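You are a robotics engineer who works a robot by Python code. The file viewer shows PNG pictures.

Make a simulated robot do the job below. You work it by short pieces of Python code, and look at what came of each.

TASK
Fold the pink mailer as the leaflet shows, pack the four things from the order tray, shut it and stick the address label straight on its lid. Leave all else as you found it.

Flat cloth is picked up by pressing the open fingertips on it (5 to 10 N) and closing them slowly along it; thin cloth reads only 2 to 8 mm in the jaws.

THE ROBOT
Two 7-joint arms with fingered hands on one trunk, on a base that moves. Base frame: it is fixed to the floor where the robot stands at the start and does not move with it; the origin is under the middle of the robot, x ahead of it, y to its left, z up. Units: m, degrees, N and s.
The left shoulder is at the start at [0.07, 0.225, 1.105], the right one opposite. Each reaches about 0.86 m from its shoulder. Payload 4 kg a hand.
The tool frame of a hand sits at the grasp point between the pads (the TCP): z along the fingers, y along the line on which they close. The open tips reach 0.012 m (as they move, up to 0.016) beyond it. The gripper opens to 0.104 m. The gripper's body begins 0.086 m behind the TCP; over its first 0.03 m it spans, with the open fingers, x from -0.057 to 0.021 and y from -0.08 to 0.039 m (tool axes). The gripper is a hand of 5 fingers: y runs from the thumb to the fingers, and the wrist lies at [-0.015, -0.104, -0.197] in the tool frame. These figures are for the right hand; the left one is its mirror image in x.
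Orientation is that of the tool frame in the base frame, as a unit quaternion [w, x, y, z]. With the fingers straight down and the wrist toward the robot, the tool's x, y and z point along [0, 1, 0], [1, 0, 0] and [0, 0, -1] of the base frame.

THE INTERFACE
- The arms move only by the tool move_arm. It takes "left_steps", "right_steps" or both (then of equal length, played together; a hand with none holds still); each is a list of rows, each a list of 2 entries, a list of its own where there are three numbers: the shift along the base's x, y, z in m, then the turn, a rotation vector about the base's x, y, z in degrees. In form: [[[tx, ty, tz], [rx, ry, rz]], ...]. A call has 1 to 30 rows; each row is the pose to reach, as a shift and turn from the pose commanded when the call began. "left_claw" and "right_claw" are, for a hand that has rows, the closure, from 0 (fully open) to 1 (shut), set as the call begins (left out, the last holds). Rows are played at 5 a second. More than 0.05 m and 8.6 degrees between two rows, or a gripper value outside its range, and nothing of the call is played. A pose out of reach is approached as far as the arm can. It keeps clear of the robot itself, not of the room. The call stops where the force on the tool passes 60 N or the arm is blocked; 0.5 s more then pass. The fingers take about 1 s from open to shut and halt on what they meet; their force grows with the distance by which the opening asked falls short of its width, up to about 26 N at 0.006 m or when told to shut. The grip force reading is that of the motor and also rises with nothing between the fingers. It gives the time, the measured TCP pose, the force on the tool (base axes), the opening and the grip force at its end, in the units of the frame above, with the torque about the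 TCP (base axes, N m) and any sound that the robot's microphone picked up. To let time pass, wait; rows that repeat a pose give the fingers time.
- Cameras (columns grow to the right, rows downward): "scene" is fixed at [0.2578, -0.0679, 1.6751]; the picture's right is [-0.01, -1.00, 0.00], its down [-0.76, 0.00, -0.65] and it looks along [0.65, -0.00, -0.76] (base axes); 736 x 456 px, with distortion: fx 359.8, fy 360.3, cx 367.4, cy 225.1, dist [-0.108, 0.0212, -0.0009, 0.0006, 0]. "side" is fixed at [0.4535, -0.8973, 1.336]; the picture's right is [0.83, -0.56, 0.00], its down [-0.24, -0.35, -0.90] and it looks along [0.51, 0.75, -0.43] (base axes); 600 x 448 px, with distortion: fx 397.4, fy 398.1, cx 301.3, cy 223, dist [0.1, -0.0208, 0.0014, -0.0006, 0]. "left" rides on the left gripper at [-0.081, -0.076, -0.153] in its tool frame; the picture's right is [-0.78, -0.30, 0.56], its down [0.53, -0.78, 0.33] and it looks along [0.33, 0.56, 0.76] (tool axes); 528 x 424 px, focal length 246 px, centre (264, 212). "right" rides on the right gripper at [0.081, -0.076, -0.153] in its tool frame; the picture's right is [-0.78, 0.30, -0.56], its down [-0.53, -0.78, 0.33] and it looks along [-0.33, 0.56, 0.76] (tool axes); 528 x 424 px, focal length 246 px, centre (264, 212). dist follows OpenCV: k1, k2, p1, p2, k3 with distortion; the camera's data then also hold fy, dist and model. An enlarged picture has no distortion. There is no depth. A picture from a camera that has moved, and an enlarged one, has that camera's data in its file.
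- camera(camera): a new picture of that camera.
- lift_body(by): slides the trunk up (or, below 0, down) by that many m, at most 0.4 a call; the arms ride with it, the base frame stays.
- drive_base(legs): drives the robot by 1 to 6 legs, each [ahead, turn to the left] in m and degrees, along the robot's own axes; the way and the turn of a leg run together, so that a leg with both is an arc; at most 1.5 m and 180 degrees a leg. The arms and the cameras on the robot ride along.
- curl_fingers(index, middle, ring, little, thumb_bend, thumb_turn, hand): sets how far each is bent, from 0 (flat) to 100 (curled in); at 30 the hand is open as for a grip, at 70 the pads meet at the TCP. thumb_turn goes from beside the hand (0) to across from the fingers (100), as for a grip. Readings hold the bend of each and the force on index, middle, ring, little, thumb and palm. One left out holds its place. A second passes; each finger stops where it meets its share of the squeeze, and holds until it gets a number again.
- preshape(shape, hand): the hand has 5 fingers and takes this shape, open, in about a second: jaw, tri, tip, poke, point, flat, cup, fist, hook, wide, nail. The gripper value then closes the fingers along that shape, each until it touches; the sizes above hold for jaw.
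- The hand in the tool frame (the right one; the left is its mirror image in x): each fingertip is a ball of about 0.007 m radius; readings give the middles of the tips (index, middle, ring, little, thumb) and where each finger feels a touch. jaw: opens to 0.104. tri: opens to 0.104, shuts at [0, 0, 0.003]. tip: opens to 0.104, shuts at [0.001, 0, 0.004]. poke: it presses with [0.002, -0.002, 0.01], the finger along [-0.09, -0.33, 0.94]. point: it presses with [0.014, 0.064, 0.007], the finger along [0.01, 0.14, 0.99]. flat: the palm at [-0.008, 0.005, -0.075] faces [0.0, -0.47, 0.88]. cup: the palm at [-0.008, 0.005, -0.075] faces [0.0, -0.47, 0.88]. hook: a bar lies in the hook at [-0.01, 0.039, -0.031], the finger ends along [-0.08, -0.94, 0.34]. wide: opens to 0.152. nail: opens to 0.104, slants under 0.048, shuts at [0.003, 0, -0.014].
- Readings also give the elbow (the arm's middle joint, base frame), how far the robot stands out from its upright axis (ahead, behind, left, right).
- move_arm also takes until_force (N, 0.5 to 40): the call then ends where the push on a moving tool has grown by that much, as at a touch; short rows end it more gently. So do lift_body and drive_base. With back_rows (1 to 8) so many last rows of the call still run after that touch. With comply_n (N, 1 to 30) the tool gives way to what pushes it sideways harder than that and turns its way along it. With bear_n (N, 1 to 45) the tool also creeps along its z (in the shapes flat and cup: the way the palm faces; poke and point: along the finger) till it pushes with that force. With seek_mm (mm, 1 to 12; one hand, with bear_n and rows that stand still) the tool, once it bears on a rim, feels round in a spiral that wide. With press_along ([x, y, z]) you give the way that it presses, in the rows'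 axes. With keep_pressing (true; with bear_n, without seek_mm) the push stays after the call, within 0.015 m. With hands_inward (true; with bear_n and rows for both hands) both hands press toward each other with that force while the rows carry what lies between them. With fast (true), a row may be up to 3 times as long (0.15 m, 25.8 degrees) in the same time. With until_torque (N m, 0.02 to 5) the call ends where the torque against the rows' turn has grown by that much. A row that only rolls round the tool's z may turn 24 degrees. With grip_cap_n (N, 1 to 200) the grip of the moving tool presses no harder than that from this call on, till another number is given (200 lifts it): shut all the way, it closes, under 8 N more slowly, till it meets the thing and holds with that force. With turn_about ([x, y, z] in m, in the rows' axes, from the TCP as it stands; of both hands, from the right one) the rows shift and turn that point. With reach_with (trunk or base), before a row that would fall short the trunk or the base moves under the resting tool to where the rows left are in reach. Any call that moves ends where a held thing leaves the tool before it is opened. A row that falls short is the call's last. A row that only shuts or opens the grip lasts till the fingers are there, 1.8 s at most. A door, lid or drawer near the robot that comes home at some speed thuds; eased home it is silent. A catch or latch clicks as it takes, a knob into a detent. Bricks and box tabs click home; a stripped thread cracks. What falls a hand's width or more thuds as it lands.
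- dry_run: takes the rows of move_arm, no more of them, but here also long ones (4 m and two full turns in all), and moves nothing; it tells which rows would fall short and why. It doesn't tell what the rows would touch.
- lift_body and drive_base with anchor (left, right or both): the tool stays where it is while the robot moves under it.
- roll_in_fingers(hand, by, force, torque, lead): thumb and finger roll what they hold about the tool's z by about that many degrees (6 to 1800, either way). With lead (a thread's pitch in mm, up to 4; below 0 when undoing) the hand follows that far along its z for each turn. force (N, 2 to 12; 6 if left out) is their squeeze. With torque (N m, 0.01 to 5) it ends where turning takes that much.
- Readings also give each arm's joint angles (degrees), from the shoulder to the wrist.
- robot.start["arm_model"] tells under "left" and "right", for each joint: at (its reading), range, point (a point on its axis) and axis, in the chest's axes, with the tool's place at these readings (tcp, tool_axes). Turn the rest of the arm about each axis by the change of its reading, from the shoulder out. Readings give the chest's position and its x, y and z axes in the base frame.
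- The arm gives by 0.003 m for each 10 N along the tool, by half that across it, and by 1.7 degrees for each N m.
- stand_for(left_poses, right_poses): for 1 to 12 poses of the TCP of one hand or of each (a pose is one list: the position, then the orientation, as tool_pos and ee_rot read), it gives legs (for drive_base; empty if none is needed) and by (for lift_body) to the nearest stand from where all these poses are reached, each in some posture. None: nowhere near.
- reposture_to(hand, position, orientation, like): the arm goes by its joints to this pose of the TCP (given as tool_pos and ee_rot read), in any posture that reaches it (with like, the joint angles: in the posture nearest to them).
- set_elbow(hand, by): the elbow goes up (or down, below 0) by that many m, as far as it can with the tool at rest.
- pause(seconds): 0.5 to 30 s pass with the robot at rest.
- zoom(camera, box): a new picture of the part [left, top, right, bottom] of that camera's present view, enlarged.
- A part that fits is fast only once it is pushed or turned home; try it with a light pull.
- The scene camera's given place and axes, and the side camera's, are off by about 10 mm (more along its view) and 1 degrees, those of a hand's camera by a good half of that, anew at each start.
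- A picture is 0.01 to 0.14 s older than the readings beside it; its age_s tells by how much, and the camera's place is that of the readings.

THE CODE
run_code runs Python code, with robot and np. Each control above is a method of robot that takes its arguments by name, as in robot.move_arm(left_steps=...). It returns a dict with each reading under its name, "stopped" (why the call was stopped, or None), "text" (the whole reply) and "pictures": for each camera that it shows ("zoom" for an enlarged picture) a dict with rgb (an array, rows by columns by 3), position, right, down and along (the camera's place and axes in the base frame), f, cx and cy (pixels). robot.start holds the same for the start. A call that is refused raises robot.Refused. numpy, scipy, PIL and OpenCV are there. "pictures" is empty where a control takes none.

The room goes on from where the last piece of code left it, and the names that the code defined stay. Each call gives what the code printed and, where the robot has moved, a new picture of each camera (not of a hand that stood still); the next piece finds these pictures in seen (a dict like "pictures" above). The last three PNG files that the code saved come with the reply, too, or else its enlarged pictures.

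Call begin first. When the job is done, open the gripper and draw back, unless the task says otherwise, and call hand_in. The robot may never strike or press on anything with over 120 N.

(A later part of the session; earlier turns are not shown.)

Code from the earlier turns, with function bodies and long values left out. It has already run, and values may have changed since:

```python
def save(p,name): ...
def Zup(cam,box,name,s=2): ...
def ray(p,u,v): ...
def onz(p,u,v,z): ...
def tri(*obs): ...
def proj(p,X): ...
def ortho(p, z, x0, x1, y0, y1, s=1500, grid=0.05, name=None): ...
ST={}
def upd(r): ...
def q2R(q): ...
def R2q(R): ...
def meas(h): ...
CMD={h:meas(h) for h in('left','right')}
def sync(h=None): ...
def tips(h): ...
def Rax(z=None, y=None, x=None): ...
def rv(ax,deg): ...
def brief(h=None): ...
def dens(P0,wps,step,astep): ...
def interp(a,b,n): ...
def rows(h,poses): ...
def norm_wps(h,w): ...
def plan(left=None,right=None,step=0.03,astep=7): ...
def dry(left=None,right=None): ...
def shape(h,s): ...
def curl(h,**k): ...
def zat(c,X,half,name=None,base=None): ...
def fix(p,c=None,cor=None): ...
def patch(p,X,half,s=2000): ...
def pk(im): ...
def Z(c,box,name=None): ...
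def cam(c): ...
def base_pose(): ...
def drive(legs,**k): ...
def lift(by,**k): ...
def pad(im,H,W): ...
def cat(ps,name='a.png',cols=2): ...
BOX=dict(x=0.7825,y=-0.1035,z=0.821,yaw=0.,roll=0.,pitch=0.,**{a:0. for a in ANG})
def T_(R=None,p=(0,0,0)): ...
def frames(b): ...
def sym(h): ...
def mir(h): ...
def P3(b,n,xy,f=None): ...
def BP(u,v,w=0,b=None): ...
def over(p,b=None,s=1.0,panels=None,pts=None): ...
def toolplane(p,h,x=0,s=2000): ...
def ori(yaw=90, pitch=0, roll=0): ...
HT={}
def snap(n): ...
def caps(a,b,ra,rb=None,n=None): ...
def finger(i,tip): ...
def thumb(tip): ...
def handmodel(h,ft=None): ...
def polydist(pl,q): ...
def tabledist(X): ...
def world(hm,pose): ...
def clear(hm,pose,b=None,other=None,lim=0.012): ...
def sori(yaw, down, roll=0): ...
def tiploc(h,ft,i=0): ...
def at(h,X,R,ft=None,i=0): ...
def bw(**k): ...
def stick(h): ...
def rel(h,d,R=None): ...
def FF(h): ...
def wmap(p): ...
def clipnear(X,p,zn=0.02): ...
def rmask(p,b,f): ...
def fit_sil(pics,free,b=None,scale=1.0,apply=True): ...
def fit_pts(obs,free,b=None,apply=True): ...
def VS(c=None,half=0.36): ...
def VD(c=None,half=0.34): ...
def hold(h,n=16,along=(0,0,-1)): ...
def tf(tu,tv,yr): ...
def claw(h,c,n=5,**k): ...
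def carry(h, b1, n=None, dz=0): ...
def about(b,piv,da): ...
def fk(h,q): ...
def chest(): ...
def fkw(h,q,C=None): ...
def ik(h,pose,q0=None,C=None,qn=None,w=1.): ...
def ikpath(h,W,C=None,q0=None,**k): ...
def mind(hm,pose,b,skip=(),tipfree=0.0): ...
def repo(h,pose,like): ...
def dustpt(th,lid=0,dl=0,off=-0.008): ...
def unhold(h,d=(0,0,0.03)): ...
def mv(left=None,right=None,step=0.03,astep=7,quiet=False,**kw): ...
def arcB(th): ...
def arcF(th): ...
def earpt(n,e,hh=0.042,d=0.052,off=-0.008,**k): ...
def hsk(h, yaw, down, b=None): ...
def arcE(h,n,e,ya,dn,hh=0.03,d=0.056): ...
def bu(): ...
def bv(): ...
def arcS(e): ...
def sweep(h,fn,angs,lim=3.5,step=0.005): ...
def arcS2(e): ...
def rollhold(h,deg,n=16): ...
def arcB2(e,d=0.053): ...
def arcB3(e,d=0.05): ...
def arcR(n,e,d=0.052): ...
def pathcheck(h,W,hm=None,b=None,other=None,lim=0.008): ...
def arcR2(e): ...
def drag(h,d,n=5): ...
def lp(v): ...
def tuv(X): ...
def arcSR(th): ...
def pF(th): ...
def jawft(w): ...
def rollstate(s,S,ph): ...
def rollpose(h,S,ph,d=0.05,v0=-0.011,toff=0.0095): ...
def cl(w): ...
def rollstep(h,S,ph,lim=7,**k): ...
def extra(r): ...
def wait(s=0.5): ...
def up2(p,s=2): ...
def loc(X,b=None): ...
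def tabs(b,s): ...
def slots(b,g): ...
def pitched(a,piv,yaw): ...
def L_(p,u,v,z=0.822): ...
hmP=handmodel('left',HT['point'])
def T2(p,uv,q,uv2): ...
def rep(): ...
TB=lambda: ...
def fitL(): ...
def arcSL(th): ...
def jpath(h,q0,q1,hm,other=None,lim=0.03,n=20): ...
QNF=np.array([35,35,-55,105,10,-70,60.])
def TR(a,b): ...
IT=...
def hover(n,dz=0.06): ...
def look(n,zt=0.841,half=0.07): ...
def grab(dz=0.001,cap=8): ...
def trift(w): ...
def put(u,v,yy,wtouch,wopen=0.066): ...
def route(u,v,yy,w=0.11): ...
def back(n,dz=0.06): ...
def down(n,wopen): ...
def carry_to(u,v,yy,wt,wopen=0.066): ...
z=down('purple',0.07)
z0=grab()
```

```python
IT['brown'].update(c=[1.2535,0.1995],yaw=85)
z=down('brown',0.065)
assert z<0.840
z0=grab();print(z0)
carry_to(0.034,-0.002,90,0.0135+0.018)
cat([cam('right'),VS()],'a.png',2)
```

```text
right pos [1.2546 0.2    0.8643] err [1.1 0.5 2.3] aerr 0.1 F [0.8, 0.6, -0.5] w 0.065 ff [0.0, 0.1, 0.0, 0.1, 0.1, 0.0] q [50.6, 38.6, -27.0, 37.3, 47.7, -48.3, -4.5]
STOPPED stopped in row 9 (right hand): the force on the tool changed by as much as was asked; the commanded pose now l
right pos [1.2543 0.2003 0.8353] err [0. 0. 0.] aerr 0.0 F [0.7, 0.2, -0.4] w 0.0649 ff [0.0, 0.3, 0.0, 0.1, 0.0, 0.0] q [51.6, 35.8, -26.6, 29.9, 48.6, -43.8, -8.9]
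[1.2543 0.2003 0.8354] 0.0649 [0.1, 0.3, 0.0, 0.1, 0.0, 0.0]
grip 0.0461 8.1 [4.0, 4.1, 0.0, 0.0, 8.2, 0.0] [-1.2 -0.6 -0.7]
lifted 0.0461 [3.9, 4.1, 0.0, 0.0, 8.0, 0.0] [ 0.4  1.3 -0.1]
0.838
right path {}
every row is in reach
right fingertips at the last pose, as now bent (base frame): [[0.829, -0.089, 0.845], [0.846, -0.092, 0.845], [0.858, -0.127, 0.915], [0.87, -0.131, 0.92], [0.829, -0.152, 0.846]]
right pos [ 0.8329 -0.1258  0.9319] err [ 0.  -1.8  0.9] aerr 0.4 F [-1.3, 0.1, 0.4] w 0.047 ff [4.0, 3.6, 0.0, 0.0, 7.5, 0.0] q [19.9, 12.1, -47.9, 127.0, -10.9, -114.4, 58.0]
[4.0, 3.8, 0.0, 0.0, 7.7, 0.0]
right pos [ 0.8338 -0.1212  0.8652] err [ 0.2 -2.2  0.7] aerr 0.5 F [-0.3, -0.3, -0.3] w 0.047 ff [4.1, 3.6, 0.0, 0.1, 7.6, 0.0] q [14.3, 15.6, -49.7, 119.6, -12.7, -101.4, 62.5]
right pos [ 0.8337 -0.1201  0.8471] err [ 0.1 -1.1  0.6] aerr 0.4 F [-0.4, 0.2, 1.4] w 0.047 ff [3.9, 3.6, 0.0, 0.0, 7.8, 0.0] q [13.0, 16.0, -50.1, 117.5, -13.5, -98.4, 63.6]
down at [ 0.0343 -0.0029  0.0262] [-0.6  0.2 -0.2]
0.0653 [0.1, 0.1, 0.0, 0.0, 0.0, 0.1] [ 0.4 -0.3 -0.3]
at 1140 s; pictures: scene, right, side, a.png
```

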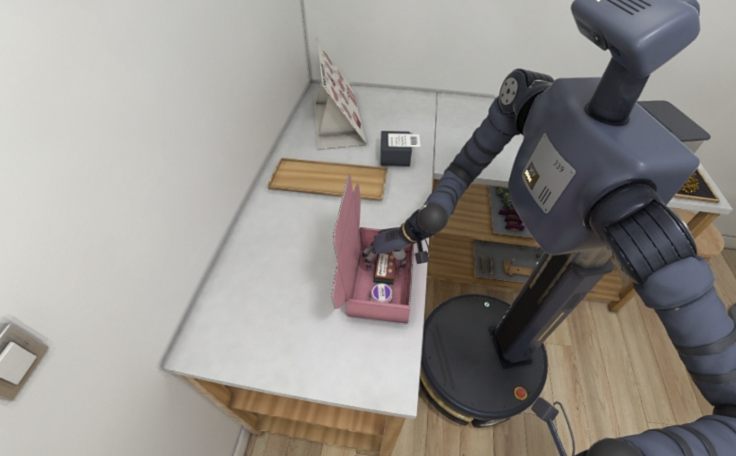

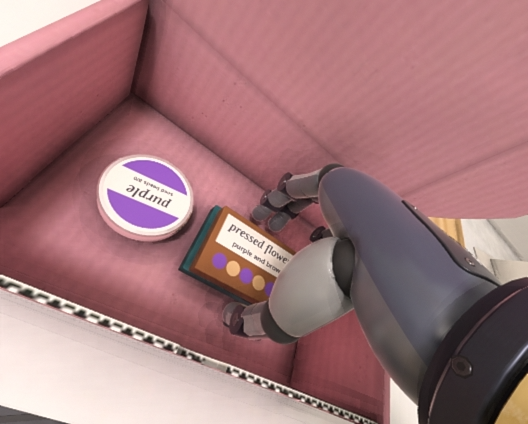

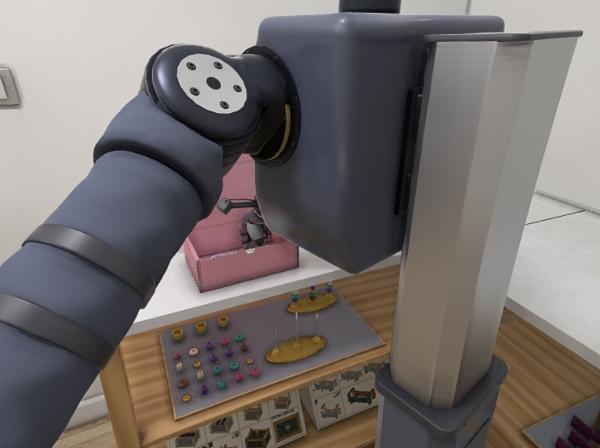

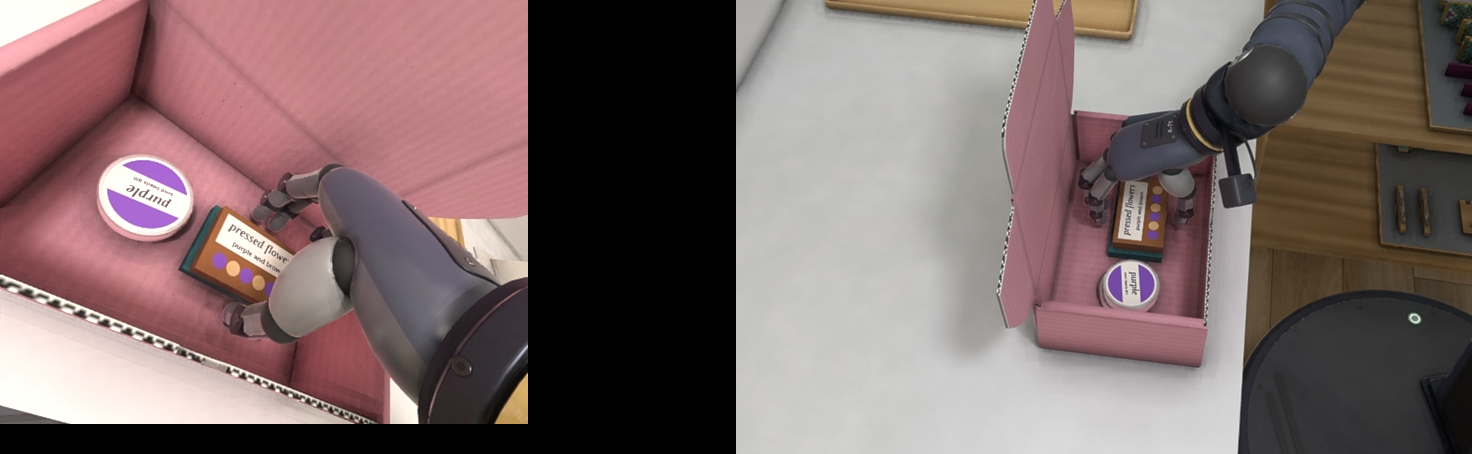

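```python
pl=loc(CMD['right'][0])
wv=(np.array([1.22,-0.10,1.0]),ori(75,10))
W=[(BP(pl[0],pl[1],0.07),CMD['right'][1]),(BP(pl[0],pl[1]-0.005,0.105),CMD['right'][1]),(BP(0.14,-0.005,0.11),ori(BOX['yaw']+145)),(BP(0.25,-0.005,0.10),ori(BOX['yaw']+145)),(np.array([1.17,-0.08,0.96]),ori(120))]
pathcheck('right',W);t=dry(right=W);print(t[:200]);assert t.startswith('every')
mv(right=W[:2],step=0.02,quiet=True);mv(right=W[2:],step=0.035,grip_cap_n=200);wait()
LP=np.array([1.34,-0.2,0.9])
pa=zat('right',LP,0.12);pb=zat('scene',LP,0.13)
cat([pa,pb],'a.png',2)
```

```text
right path {}
every row is in reach
right fingertips at the last pose, as now bent (base frame): [[1.143, -0.051, 0.957], [1.158, -0.042, 0.957], [1.195, -0.075, 1.016], [1.206, -0.071, 1.023], [1.191, -0.117, 0.95
right pos [ 1.17   -0.0825  0.9609] err [ 0.  -2.5  0.9] aerr 0.4 F [0.3, -0.1, -0.3] w 0.0652 ff [0.0, 0.0, 0.0, 0.0, 0.1, 0.0] q [-20.5, 123.4, -25.9, 118.9, 73.2, 2.7, 28.9]
at 1146 s; pictures: scene, right, side, a.png
```

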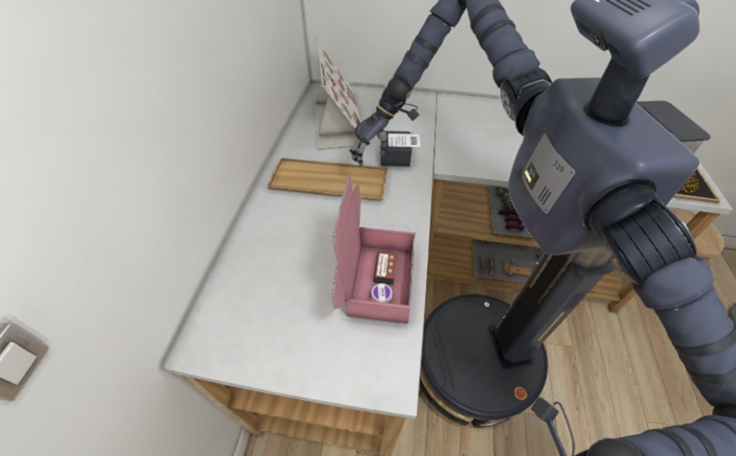

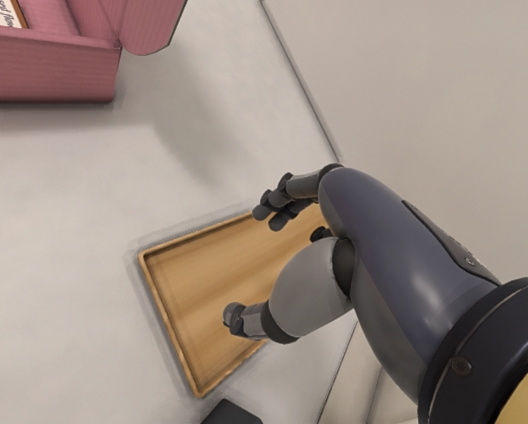

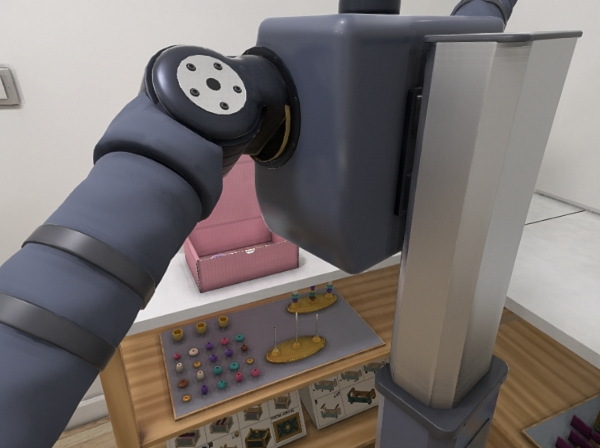

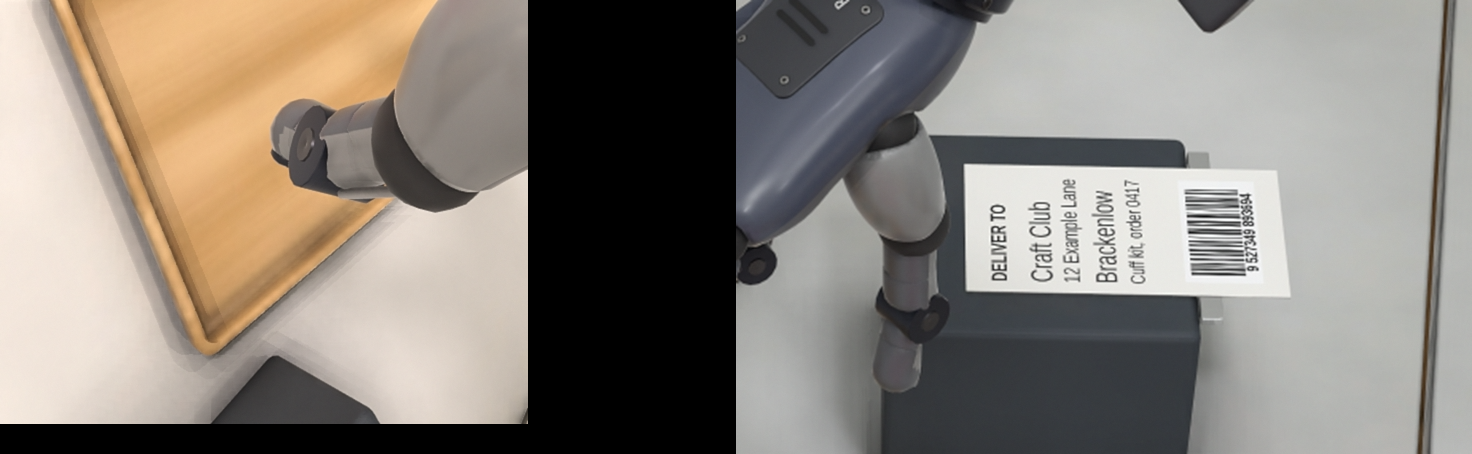

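```python
lift(0.05)
drive([[-0.15,-16]])
print(ST['right_tool_pos'],ST['left_tool_pos'],ST['chest position'],loc(np.array(ST['chest position'])))
vs=VS();vd=VD()
fit_sil([vs,vd],['x','y','yaw','Lid','DL','DR','Tuck'],apply=False)
cat([over(vs),over(vd)],'a.png',2)
```

```text
chest [0.8214, -0.5473, 1.3036] None
base [0.8226, -0.6974, 81.9] None [0.488, 0.27, 0.586, 0.578]
[1.2855, -0.3435, 1.0097] [0.36, -0.221, 1.0691] [0.8213, -0.6943, 1.3031] [ 0.0996 -0.5736  0.4821]
fit {'x': np.float64(0.8004), 'y': np.float64(-0.1115), 'yaw': np.float64(-7.8), 'Lid': -3.2, 'DL': -1.5, 'DR': -0.8, 'Tuck': 1.5}
at 1149 s; pictures: scene, right, left, side, a.png
```

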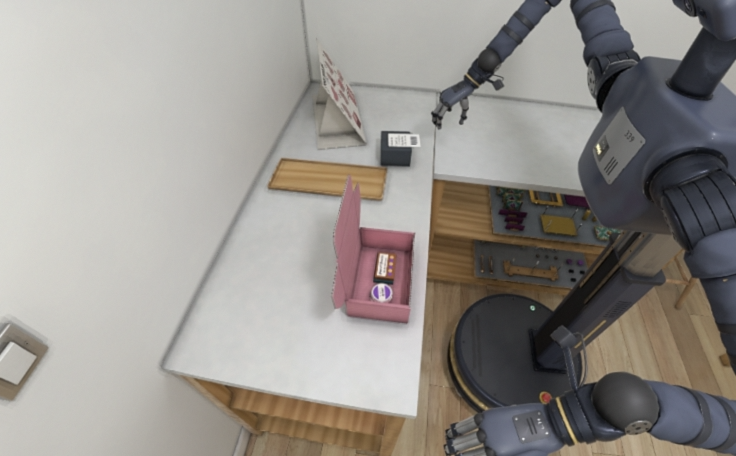

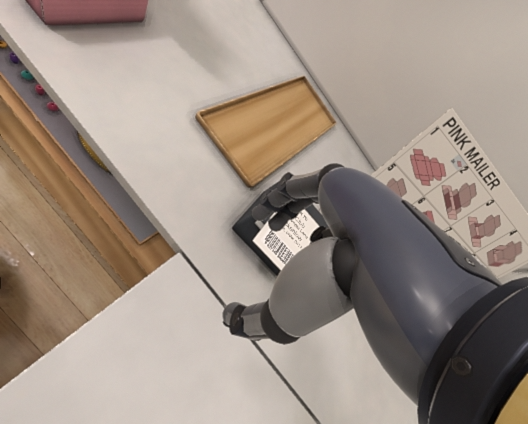

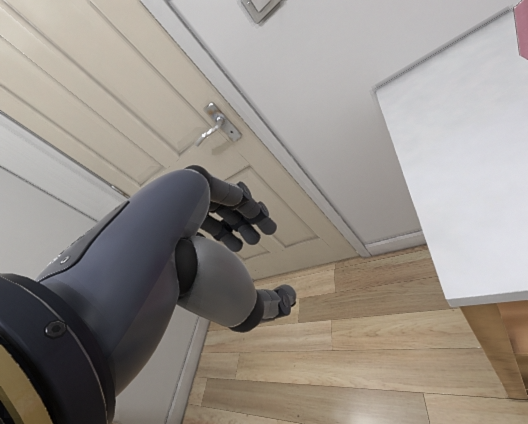

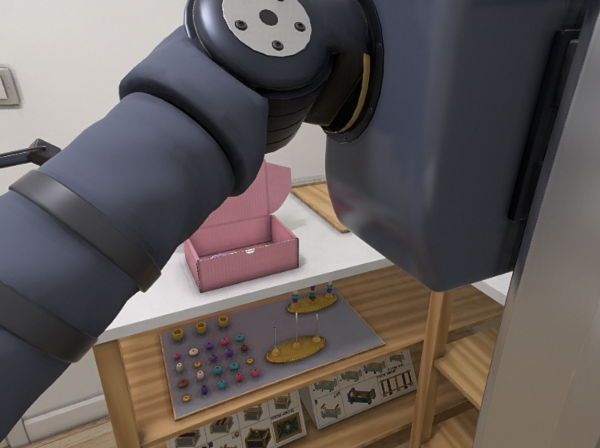

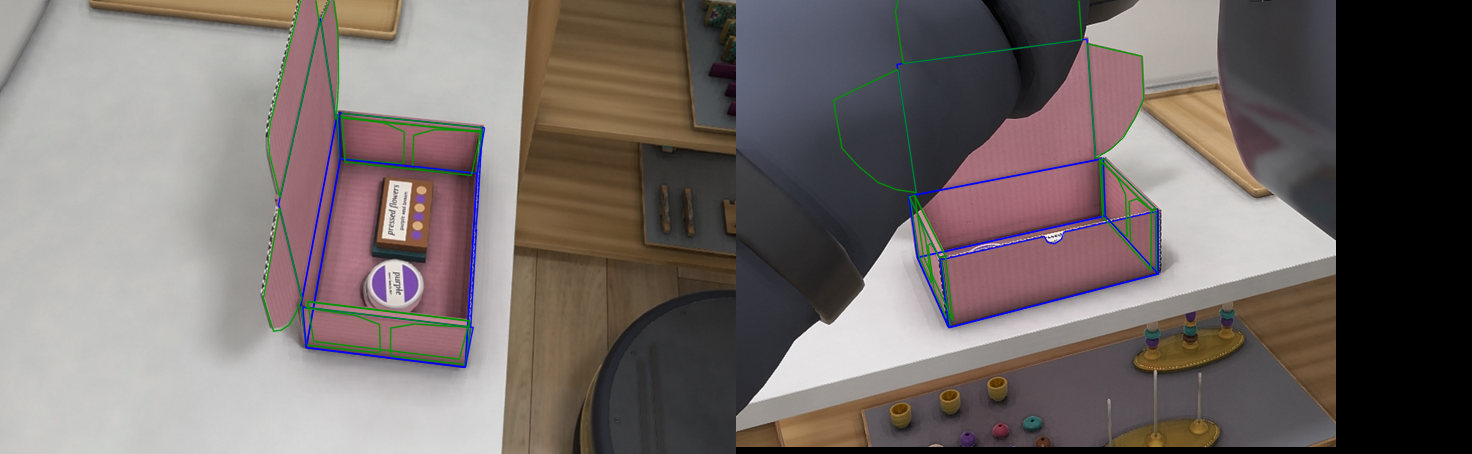

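```python
BOX.update(x=0.8002,y=-0.112,Tuck=1.,DL=-2.,DR=-1.)
yw=BOX['yaw']
def tuckpose(T,Ld,pitch,u=0.02,d=0.058):
    R=ori(yw+90,pitch);X=P3(bw(Lid=Ld,Tuck=T),'Tuck',[u,d,0])[0]
    return (X-R.apply([0,0,0.003]),R)
TS_=[(1,-3,15),(8,0,35),(20,0,45),(35,0,55),(50,1,63),(65,2,72),(80,4,82),(92,6,90),(100,7,95)]
WT=[tuckpose(*s) for s in TS_]
qn=np.array([40,45,-55,100,20,-70,60.])
qT=ikpath('right',WT,q0=qn,qn=qn)
hmT0=handmodel('right',trift(0.002))
for s,w in zip(TS_,WT): print(s,clear(hmT0,w,bw(Lid=s[1],Tuck=s[0]),lim=0.01))
RLr=hsk('left',0,62);wLr=at('left',BP(-0.1155,-0.012,0.0875),RLr,HT['point'])
qL=ikpath('left',[(wLr[0]+[0,0,0.06]-0.05*bu(),RLr),wLr],q0=QNF,qn=QNF)
print(clear(hmP,wLr,lim=0.02))
print(ST['left_joint angles'],ST['right_joint angles'])
```

```text
right [ 85.   3. -88.  74.  34. -75.  78.] err 0.0 margin 26 elbow [ 1.1  -0.33  1.27]
right [ 83.   5. -98.  88.  10. -81.  97.] err 0.0 margin 28 elbow [ 1.11 -0.33  1.26]
right [ 71.   6. -91.  91. -12. -85.  92.] err 0.0 margin 29 elbow [ 1.11 -0.35  1.19]
right [ 56.   6. -83.  91. -36. -82.  87.] err 0.0 margin 29 elbow [ 1.11 -0.39  1.12]
right [ 48.   5. -82.  89. -52. -80.  90.] err 0.0 margin 28 elbow [ 1.1  -0.41  1.08]
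right [ 44.   5. -83.  84. -66. -79.  97.] err 0.0 margin 28 elbow [ 1.09 -0.43  1.06]
right [ 42.   3. -87.  75. -79. -83. 107.] err 0.0 margin 26 elbow [ 1.08 -0.44  1.06]
right [ 41.  -0. -90.  64. -87. -88. 116.] err 0.0 margin 23 elbow [ 1.06 -0.44  1.05]
right [ 40.  -3. -91.  55. -91. -92. 122.] err 0.0 margin 20 elbow [ 1.04 -0.44  1.05]
(1, -3, 15) {'Tuck': 'middle -0'}
(8, 0, 35) {'Tuck': 'middle -1'}
(20, 0, 45) {'Tuck': 'thumb -1'}
(35, 0, 55) {'Tuck': 'index -1'}
(50, 1, 63) {'Tuck': 'index -0'}
(65, 2, 72) {'Tuck': 'middle -0'}
(80, 4, 82) {'Tuck': 'index -0'}
(92, 6, 90) {'Tuck': 'thumb -0'}
(100, 7, 95) {'Tuck': 'middle -0'}
left [  9.  63. -23. 110.  64. -42.  37.] err 0.0 margin 34 elbow [ 0.33 -0.51  1.15]
left [ 13.  56. -35. 107.  50. -38.  45.] err 0.0 margin 37 elbow [ 0.35 -0.5   1.12]
{'eFL': 'index 14', 'SL': 'index 0', 'IL': 'index 1'}
[-42.7, 48.8, 50.1, 125.5, 46.8, -51.4, 21.3] [-20.0, 123.1, -25.9, 119.0, 68.2, 2.2, 33.7]
at 1149 s; pictures: none, as the robot has not moved
```

```python
shape('left','point');claw('right',cl(0.045),3)
pl_=(wLr[0]+[0,0,0.07]-0.09*bu()-0.02*bv(),RLr)
qn=np.array([25,50,-45,110,45,-50,55.]);ql1=ik('left',pl_,q0=qn,qn=qn);print(ql1)
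jpath('left',ST['left_joint angles'],ql1[0],handmodel('left'),lim=0.05)
pr_=(BP(0.20,-0.03,0.33),ori(yw+90,25))
qn=np.array([55,30,-65,110,25,-80,70.]);qr1=ik('right',pr_,q0=qn,qn=qn);print(qr1)
jpath('right',ST['right_joint angles'],qr1[0],handmodel('right'),lim=0.05)
```

```text
(array([  0.6683,  71.6285, -17.6711, 109.8347,  74.9678, -36.5171,  29.9374]), np.float64(0.0034775184566752933), np.float64(34.165321691456185))
jpath {} mid [ 0.45 -0.19  1.04] [ 0.52 -0.17  1.02] [ 0.56 -0.17  0.99]
(array([ 59.348 ,  34.0635, -60.5031, 127.1209,  13.8119, -95.0269,  66.3181]), np.float64(0.0007581763273396647), np.float64(16.879066849004033))
jpath {} mid [ 1.27 -0.35  0.97] [ 1.2  -0.29  0.97] [ 1.09 -0.2   1.04]
at 1152 s; pictures: scene, right, left, side
```

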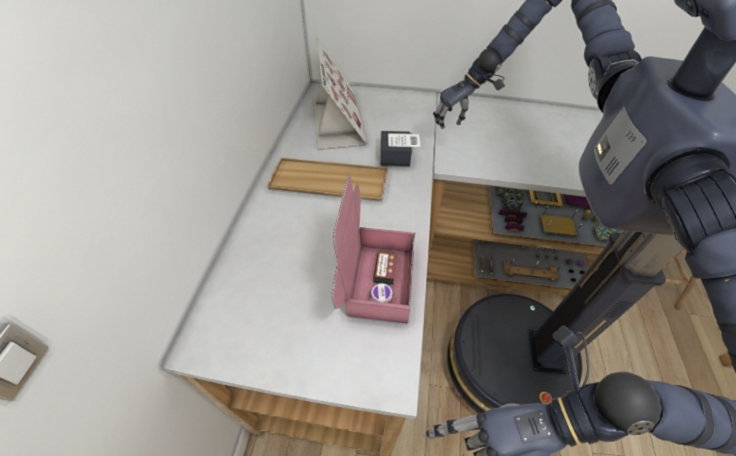

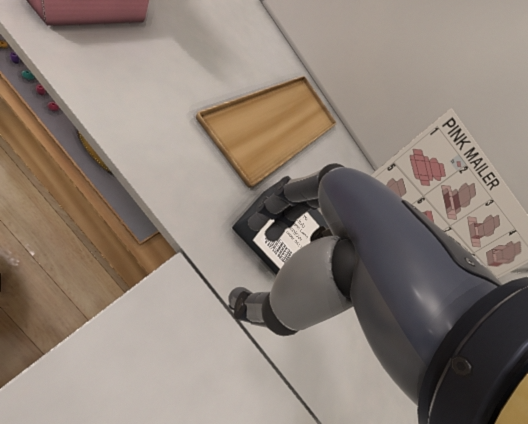

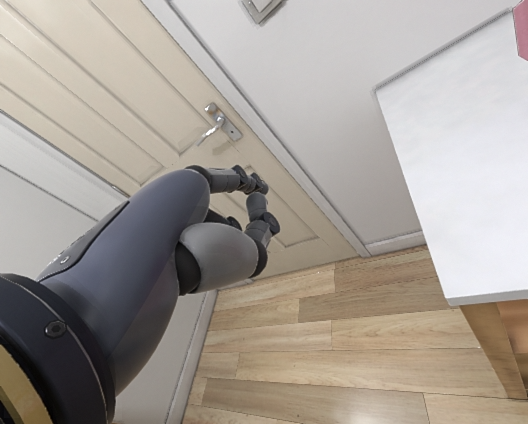

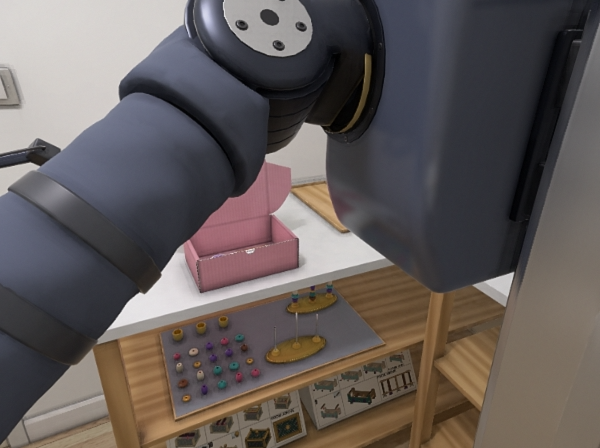

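```python
repo('left',pl_,ql1[0]);repo('right',pr_,qr1[0])
def rimpress(h,u,v,w,R,n=16):
    wp=at(h,BP(u,v,w+0.007+0.01),R)
    mv(**{h:wp},step=0.015);wait()
    e=tips(h)[0]-BP(u,v,0);e[2]=0;print('tip err',np.round(e*1000,1))
    mv(**{h:(wp[0]-e*0.7-[0,0,0.02],R)},step=0.003,until_force=2.5);wait()
    print('touch',np.round(loc(tips(h)[0]),4),FF(h))
    hold(h,n);wait();pm,Rm=meas(h);t=ST[h+'_touch'][0]
    print('held',np.round(loc(tips(h)[0]),4),None if t is None else np.round(loc(pm+Rm.apply(t)),4),FF(h),ST[h+'_finger forces'])
rimpress('left',-0.1145,-0.010,0.0805,RLr,16)
cat([zat('scene',BP(-0.115,-0.01,0.08),0.08),over(cam('right'))],'a.png',2)
```

```text
left pos [ 0.5701 -0.1766  0.9724] err [-1.7  0.2  0.6] aerr 0.2 F [-0.5, 0.8, 0.4] w 0.0002 ff [0.0, 0.1, 0.0, 0.1, 0.1, 0.0] q [0.1, 71.5, -16.8, 110.0, 75.2, -36.9, 29.6]
elbow [0.3023, -0.5346, 1.1943]
right pos [ 0.9946 -0.1695  1.1505] err [ 0.3 -0.7 -0.5] aerr 0.3 F [0.4, -0.5, 0.3] w 0.0458 ff [0.0, 0.0, 0.0, 0.1, 0.0, 0.1] q [58.5, 33.5, -59.4, 127.2, 13.5, -95.6, 65.5]
elbow [1.2566, -0.4391, 1.1613]
left pos [ 0.6642 -0.1675  0.9115] err [-0.7 -0.6 -0.5] aerr 0.2 F [-0.5, -0.3, -0.3] w 0.0002 ff [0.1, 0.1, 0.0, 0.0, 0.0, 0.0] q [9.2, 51.4, -26.8, 107.1, 51.3, -44.0, 39.0]
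tip err [-0.5 -0.6  0. ]
STOPPED stopped in row 6 (left hand): the force on the tool changed by as much as was asked; the commanded pose now li
left pos [ 0.6636 -0.165   0.9009] err [0. 0. 0.] aerr 0.0 F [-0.2, 0.0, 0.2] w 0.0002 ff [0.7, 0.0, 0.1, 0.0, 0.1, 0.1] q [8.9, 50.7, -27.3, 105.6, 51.2, -42.5, 37.9]
touch [-0.1143 -0.0102  0.086 ] [-0.9 -0.1  0.8]
left pos [ 0.664  -0.1675  0.8967] err [0. 0. 0.] aerr 0.0 F [-1.1, -4.0, 15.7] w 0.0002 ff [15.7, 0.0, 0.0, 0.0, 0.0, 0.0] q [7.2, 50.1, -27.0, 104.9, 50.1, -38.8, 36.9]
held [-0.1152 -0.0101  0.0855] [-0.1158 -0.0034  0.0794] [-2.2 -4.7 16.4] [16.0, 0.0, 0.1, 0.0, 0.0, 0.1]
at 1166 s; pictures: scene, right, left, side, a.png
```

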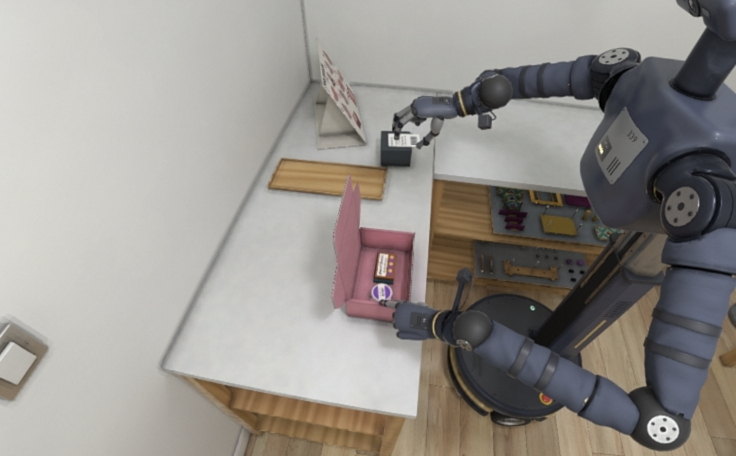

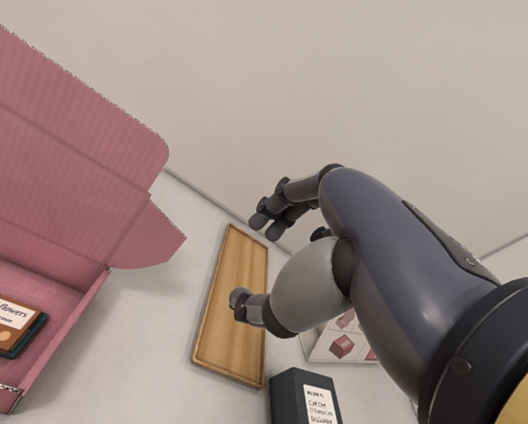

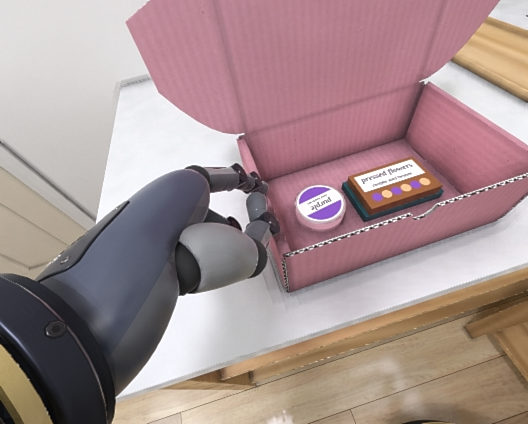

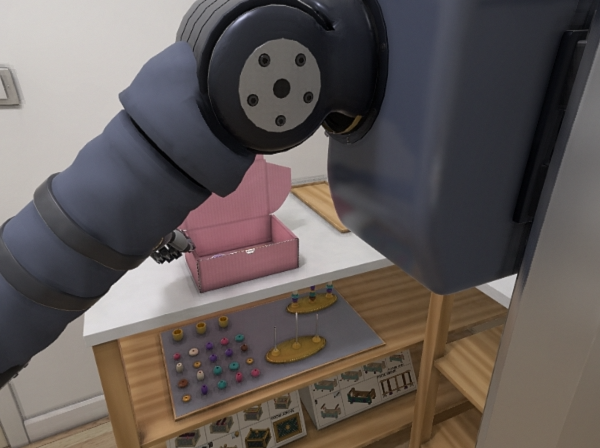

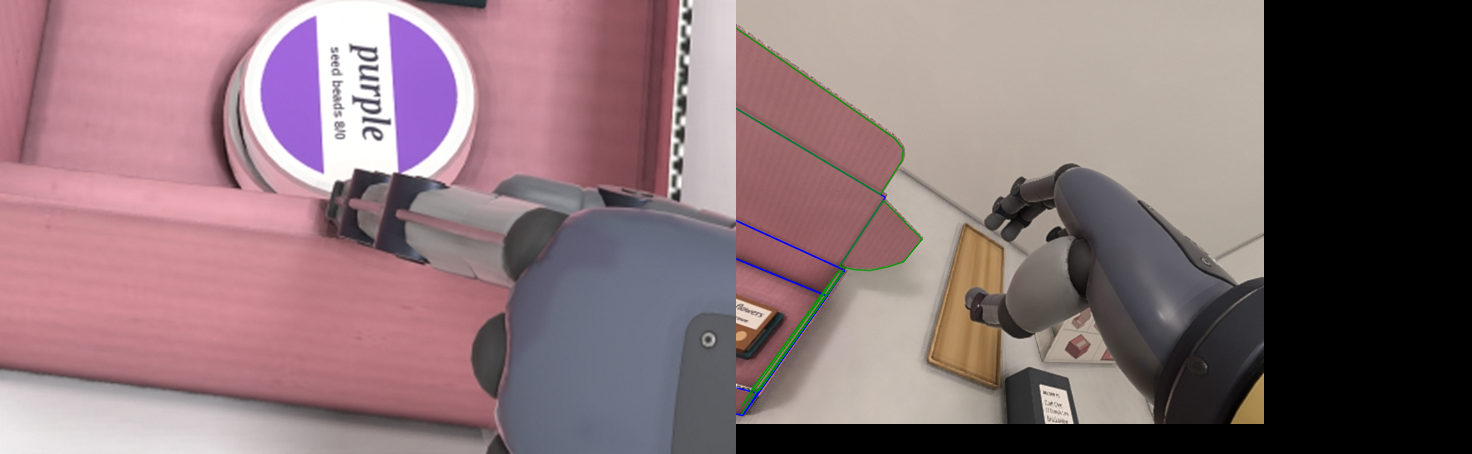

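```python
UT=0.035
WT=[tuckpose(*s,u=UT) for s in TS_]
w0=(WT[0][0]+[0,0,0.045],WT[0][1])
W=[(BP(0.15,0.06,0.335),ori(yw+90,18)),w0,WT[0]]
oth=(handmodel('left'),CMD['left'])
pathcheck('right',W,other=oth,lim=0.012);t=dry(right=W+WT[1:]);print(t[:250]);assert t.startswith('every')
mv(right=W[:2],step=0.025);mv(right=W[2],step=0.012);wait();print(ST['right_finger forces'])
a=cam('right')
claw('right',1.0,9,grip_cap_n=10);wait();print(ST['right_width'],ST['right_finger forces'],FF('right'),FF('left'))
cat([over(a),over(zat('scene',BP(0,0.06,0.22),0.2))],'a.png',2)
```

```text
right path {}
every row is in reach
right fingertips at the last pose, as now bent (base frame): [[0.827, -0.108, 1.061], [0.845, -0.11, 1.06], [0.853, -0.167, 1.019], [0.863, -0.176, 1.016], [0.836, -0.105, 1.0]]
right pos [ 0.8448 -0.0239  1.1509] err [-2.9 -1.  -1.3] aerr 0.3 F [-0.2, 0.3, 0.4] w 0.0458 ff [0.2, 0.1, 0.0, 0.0, 0.0, 0.1] q [72.5, -0.4, -62.6, 75.0, 18.0, -85.3, 59.5]
right pos [ 0.8478 -0.0237  1.107 ] err [ 0.1 -0.8 -0.2] aerr 0.3 F [-0.7, 0.5, -0.5] w 0.0458 ff [0.1, 0.0, 0.1, 0.0, 0.1, 0.0] q [68.1, 0.5, -64.4, 75.2, 14.9, -81.9, 61.3]
[0.0, 0.1, 0.1, 0.0, 0.1, 0.1]
0.0004 [5.1, 4.1, 0.0, 0.1, 9.2, 0.0] [-0.1 -1.1  0.8] [-0.2 -2.2 16.2]
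at 1177 s; pictures: scene, right, left, side, a.png
```

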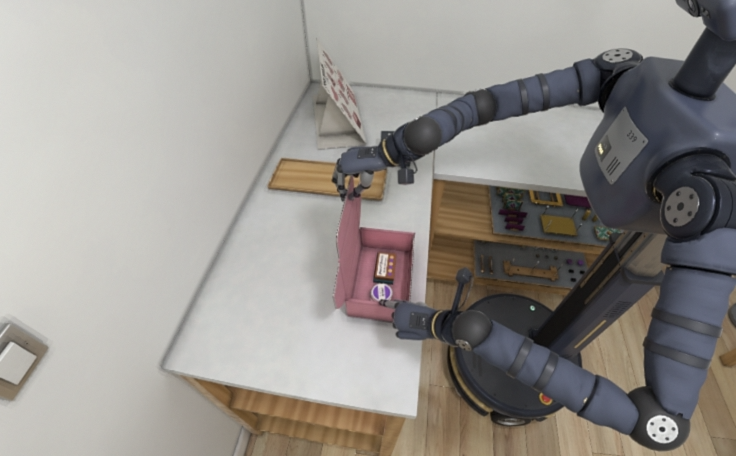

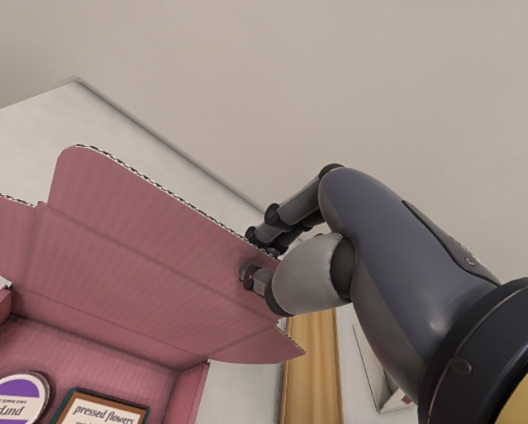

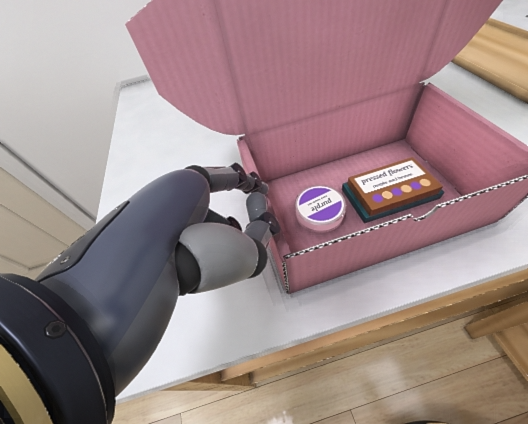

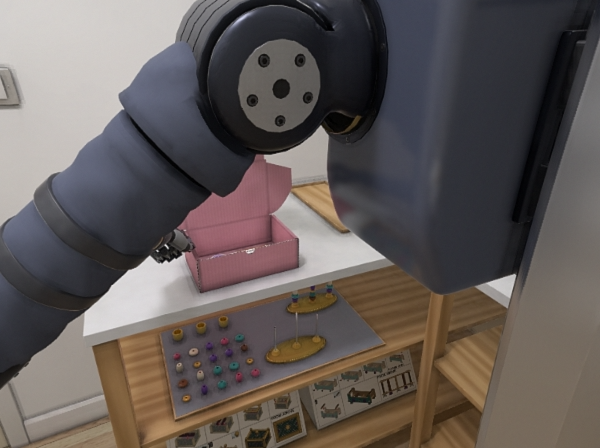

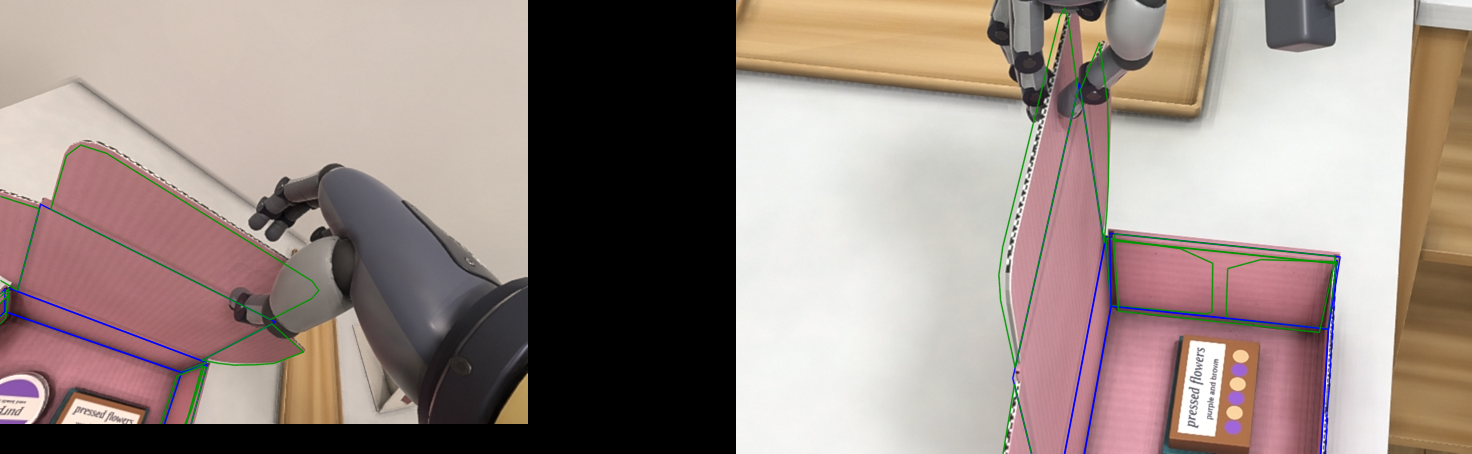

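```python
def tstep(i):
    mv(right=WT[i],step=0.005,astep=3,quiet=True);wait();f=FF('right')
    print(TS_[i],f,ST['right_finger forces'],FF('left'));return np.linalg.norm(f)<11
for i in (1,2,3,4):
    if not tstep(i):break
BOX.update(Tuck=TS_[i][0],Lid=TS_[i][1])
cat([over(cam('right')),over(zat('scene',BP(0,0.04,0.2),0.22))],'a.png',2)
```

```text
(8, 0, 35) [-1.  -0.5  1.6] [7.7, 3.5, 0.0, 0.1, 11.7, 0.0] [-0.9 -3.5 16.2]
(20, 0, 45) [-1.8 -0.5  4.2] [10.5, 3.4, 0.0, 0.0, 13.5, 0.0] [-0.8 -1.6 16.6]
(35, 0, 55) [-1.2 -1.5  5.4] [10.1, 4.0, 0.0, 0.0, 12.4, 0.0] [-0.5 -0.9 15.9]
(50, 1, 63) [ 0.2 -1.5  6.3] [7.7, 4.6, 0.0, 0.0, 9.0, 0.0] [-0.3 -1.9 14.7]
at 1184 s; pictures: scene, right, side, a.png
```

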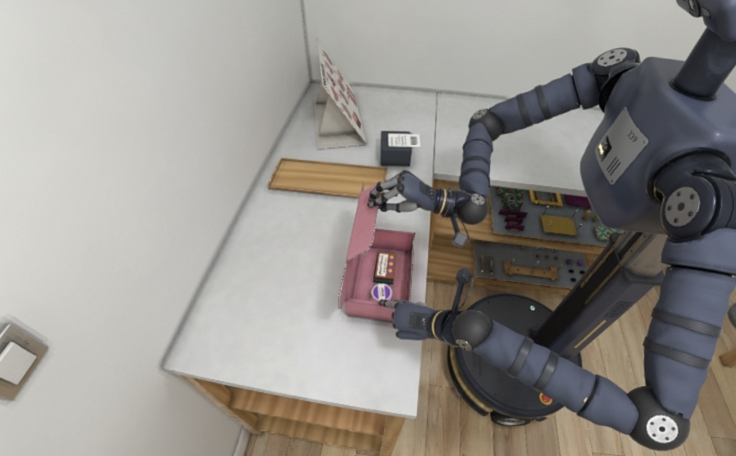

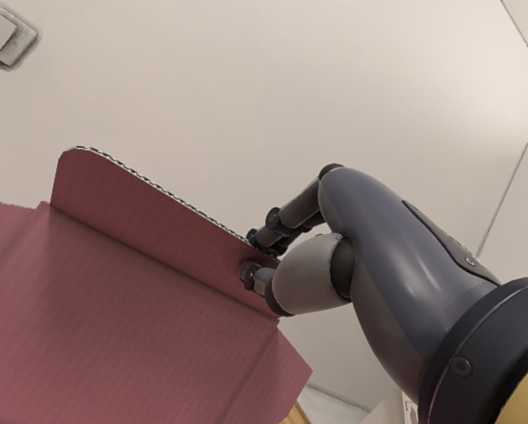

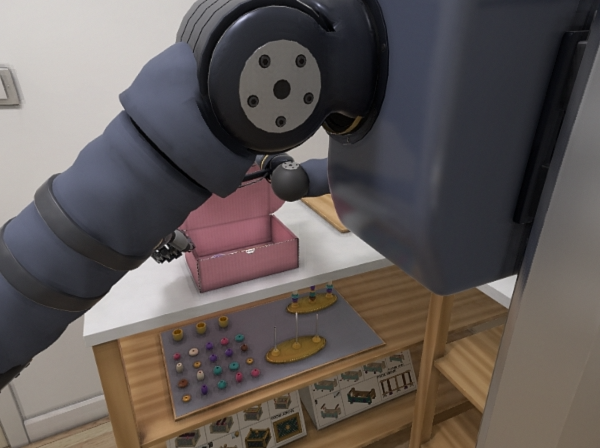

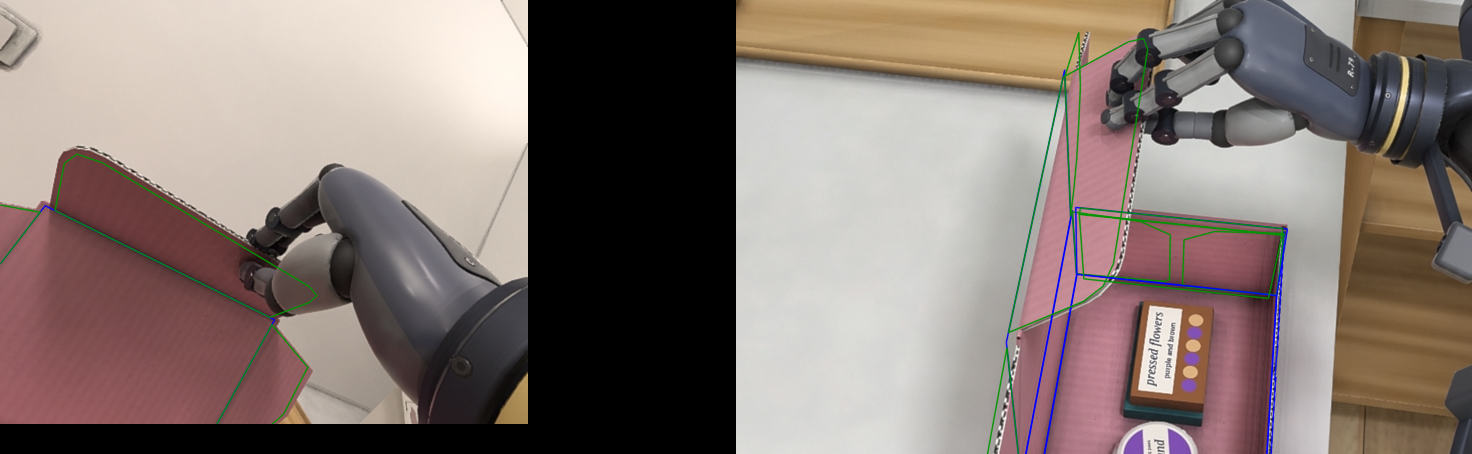

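```python
oth=(handmodel('left'),CMD['left']);print(clear(hmT0,WT[-1],bw(Lid=7,Tuck=100),oth,0.04))
for i in (5,6,7,8):
    if not tstep(i):break
BOX.update(Tuck=TS_[i][0],Lid=TS_[i][1])
zt=zat('scene',BP(0,0.04,0.2),0.22);r_=cam('right');l=cam('left')
cat([over(r_),over(zt),over(l)],'a.png',2)
```

```text
{'F': 'cuff 39', 'Tuck': 'middle -0'}
(65, 2, 72) [-1.  -0.9  5.4] [6.9, 5.4, 0.0, 0.0, 8.2, 0.0] [-1.8 -1.5 16.3]
(80, 4, 82) [0.  0.5 4.6] [7.1, 5.3, 0.0, 0.0, 8.0, 0.0] [-1.  -1.  15.7]
(92, 6, 90) [-0.6 -1.1  3.9] [7.3, 5.3, 0.0, 0.1, 8.2, 0.1] [-1.3 -0.8 15.5]
(100, 7, 95) [-1.1 -1.2  4.3] [6.1, 7.3, 0.1, 0.0, 8.7, 0.1] [-0.4 -0.9 16.3]
at 1191 s; pictures: scene, right, side, a.png
```

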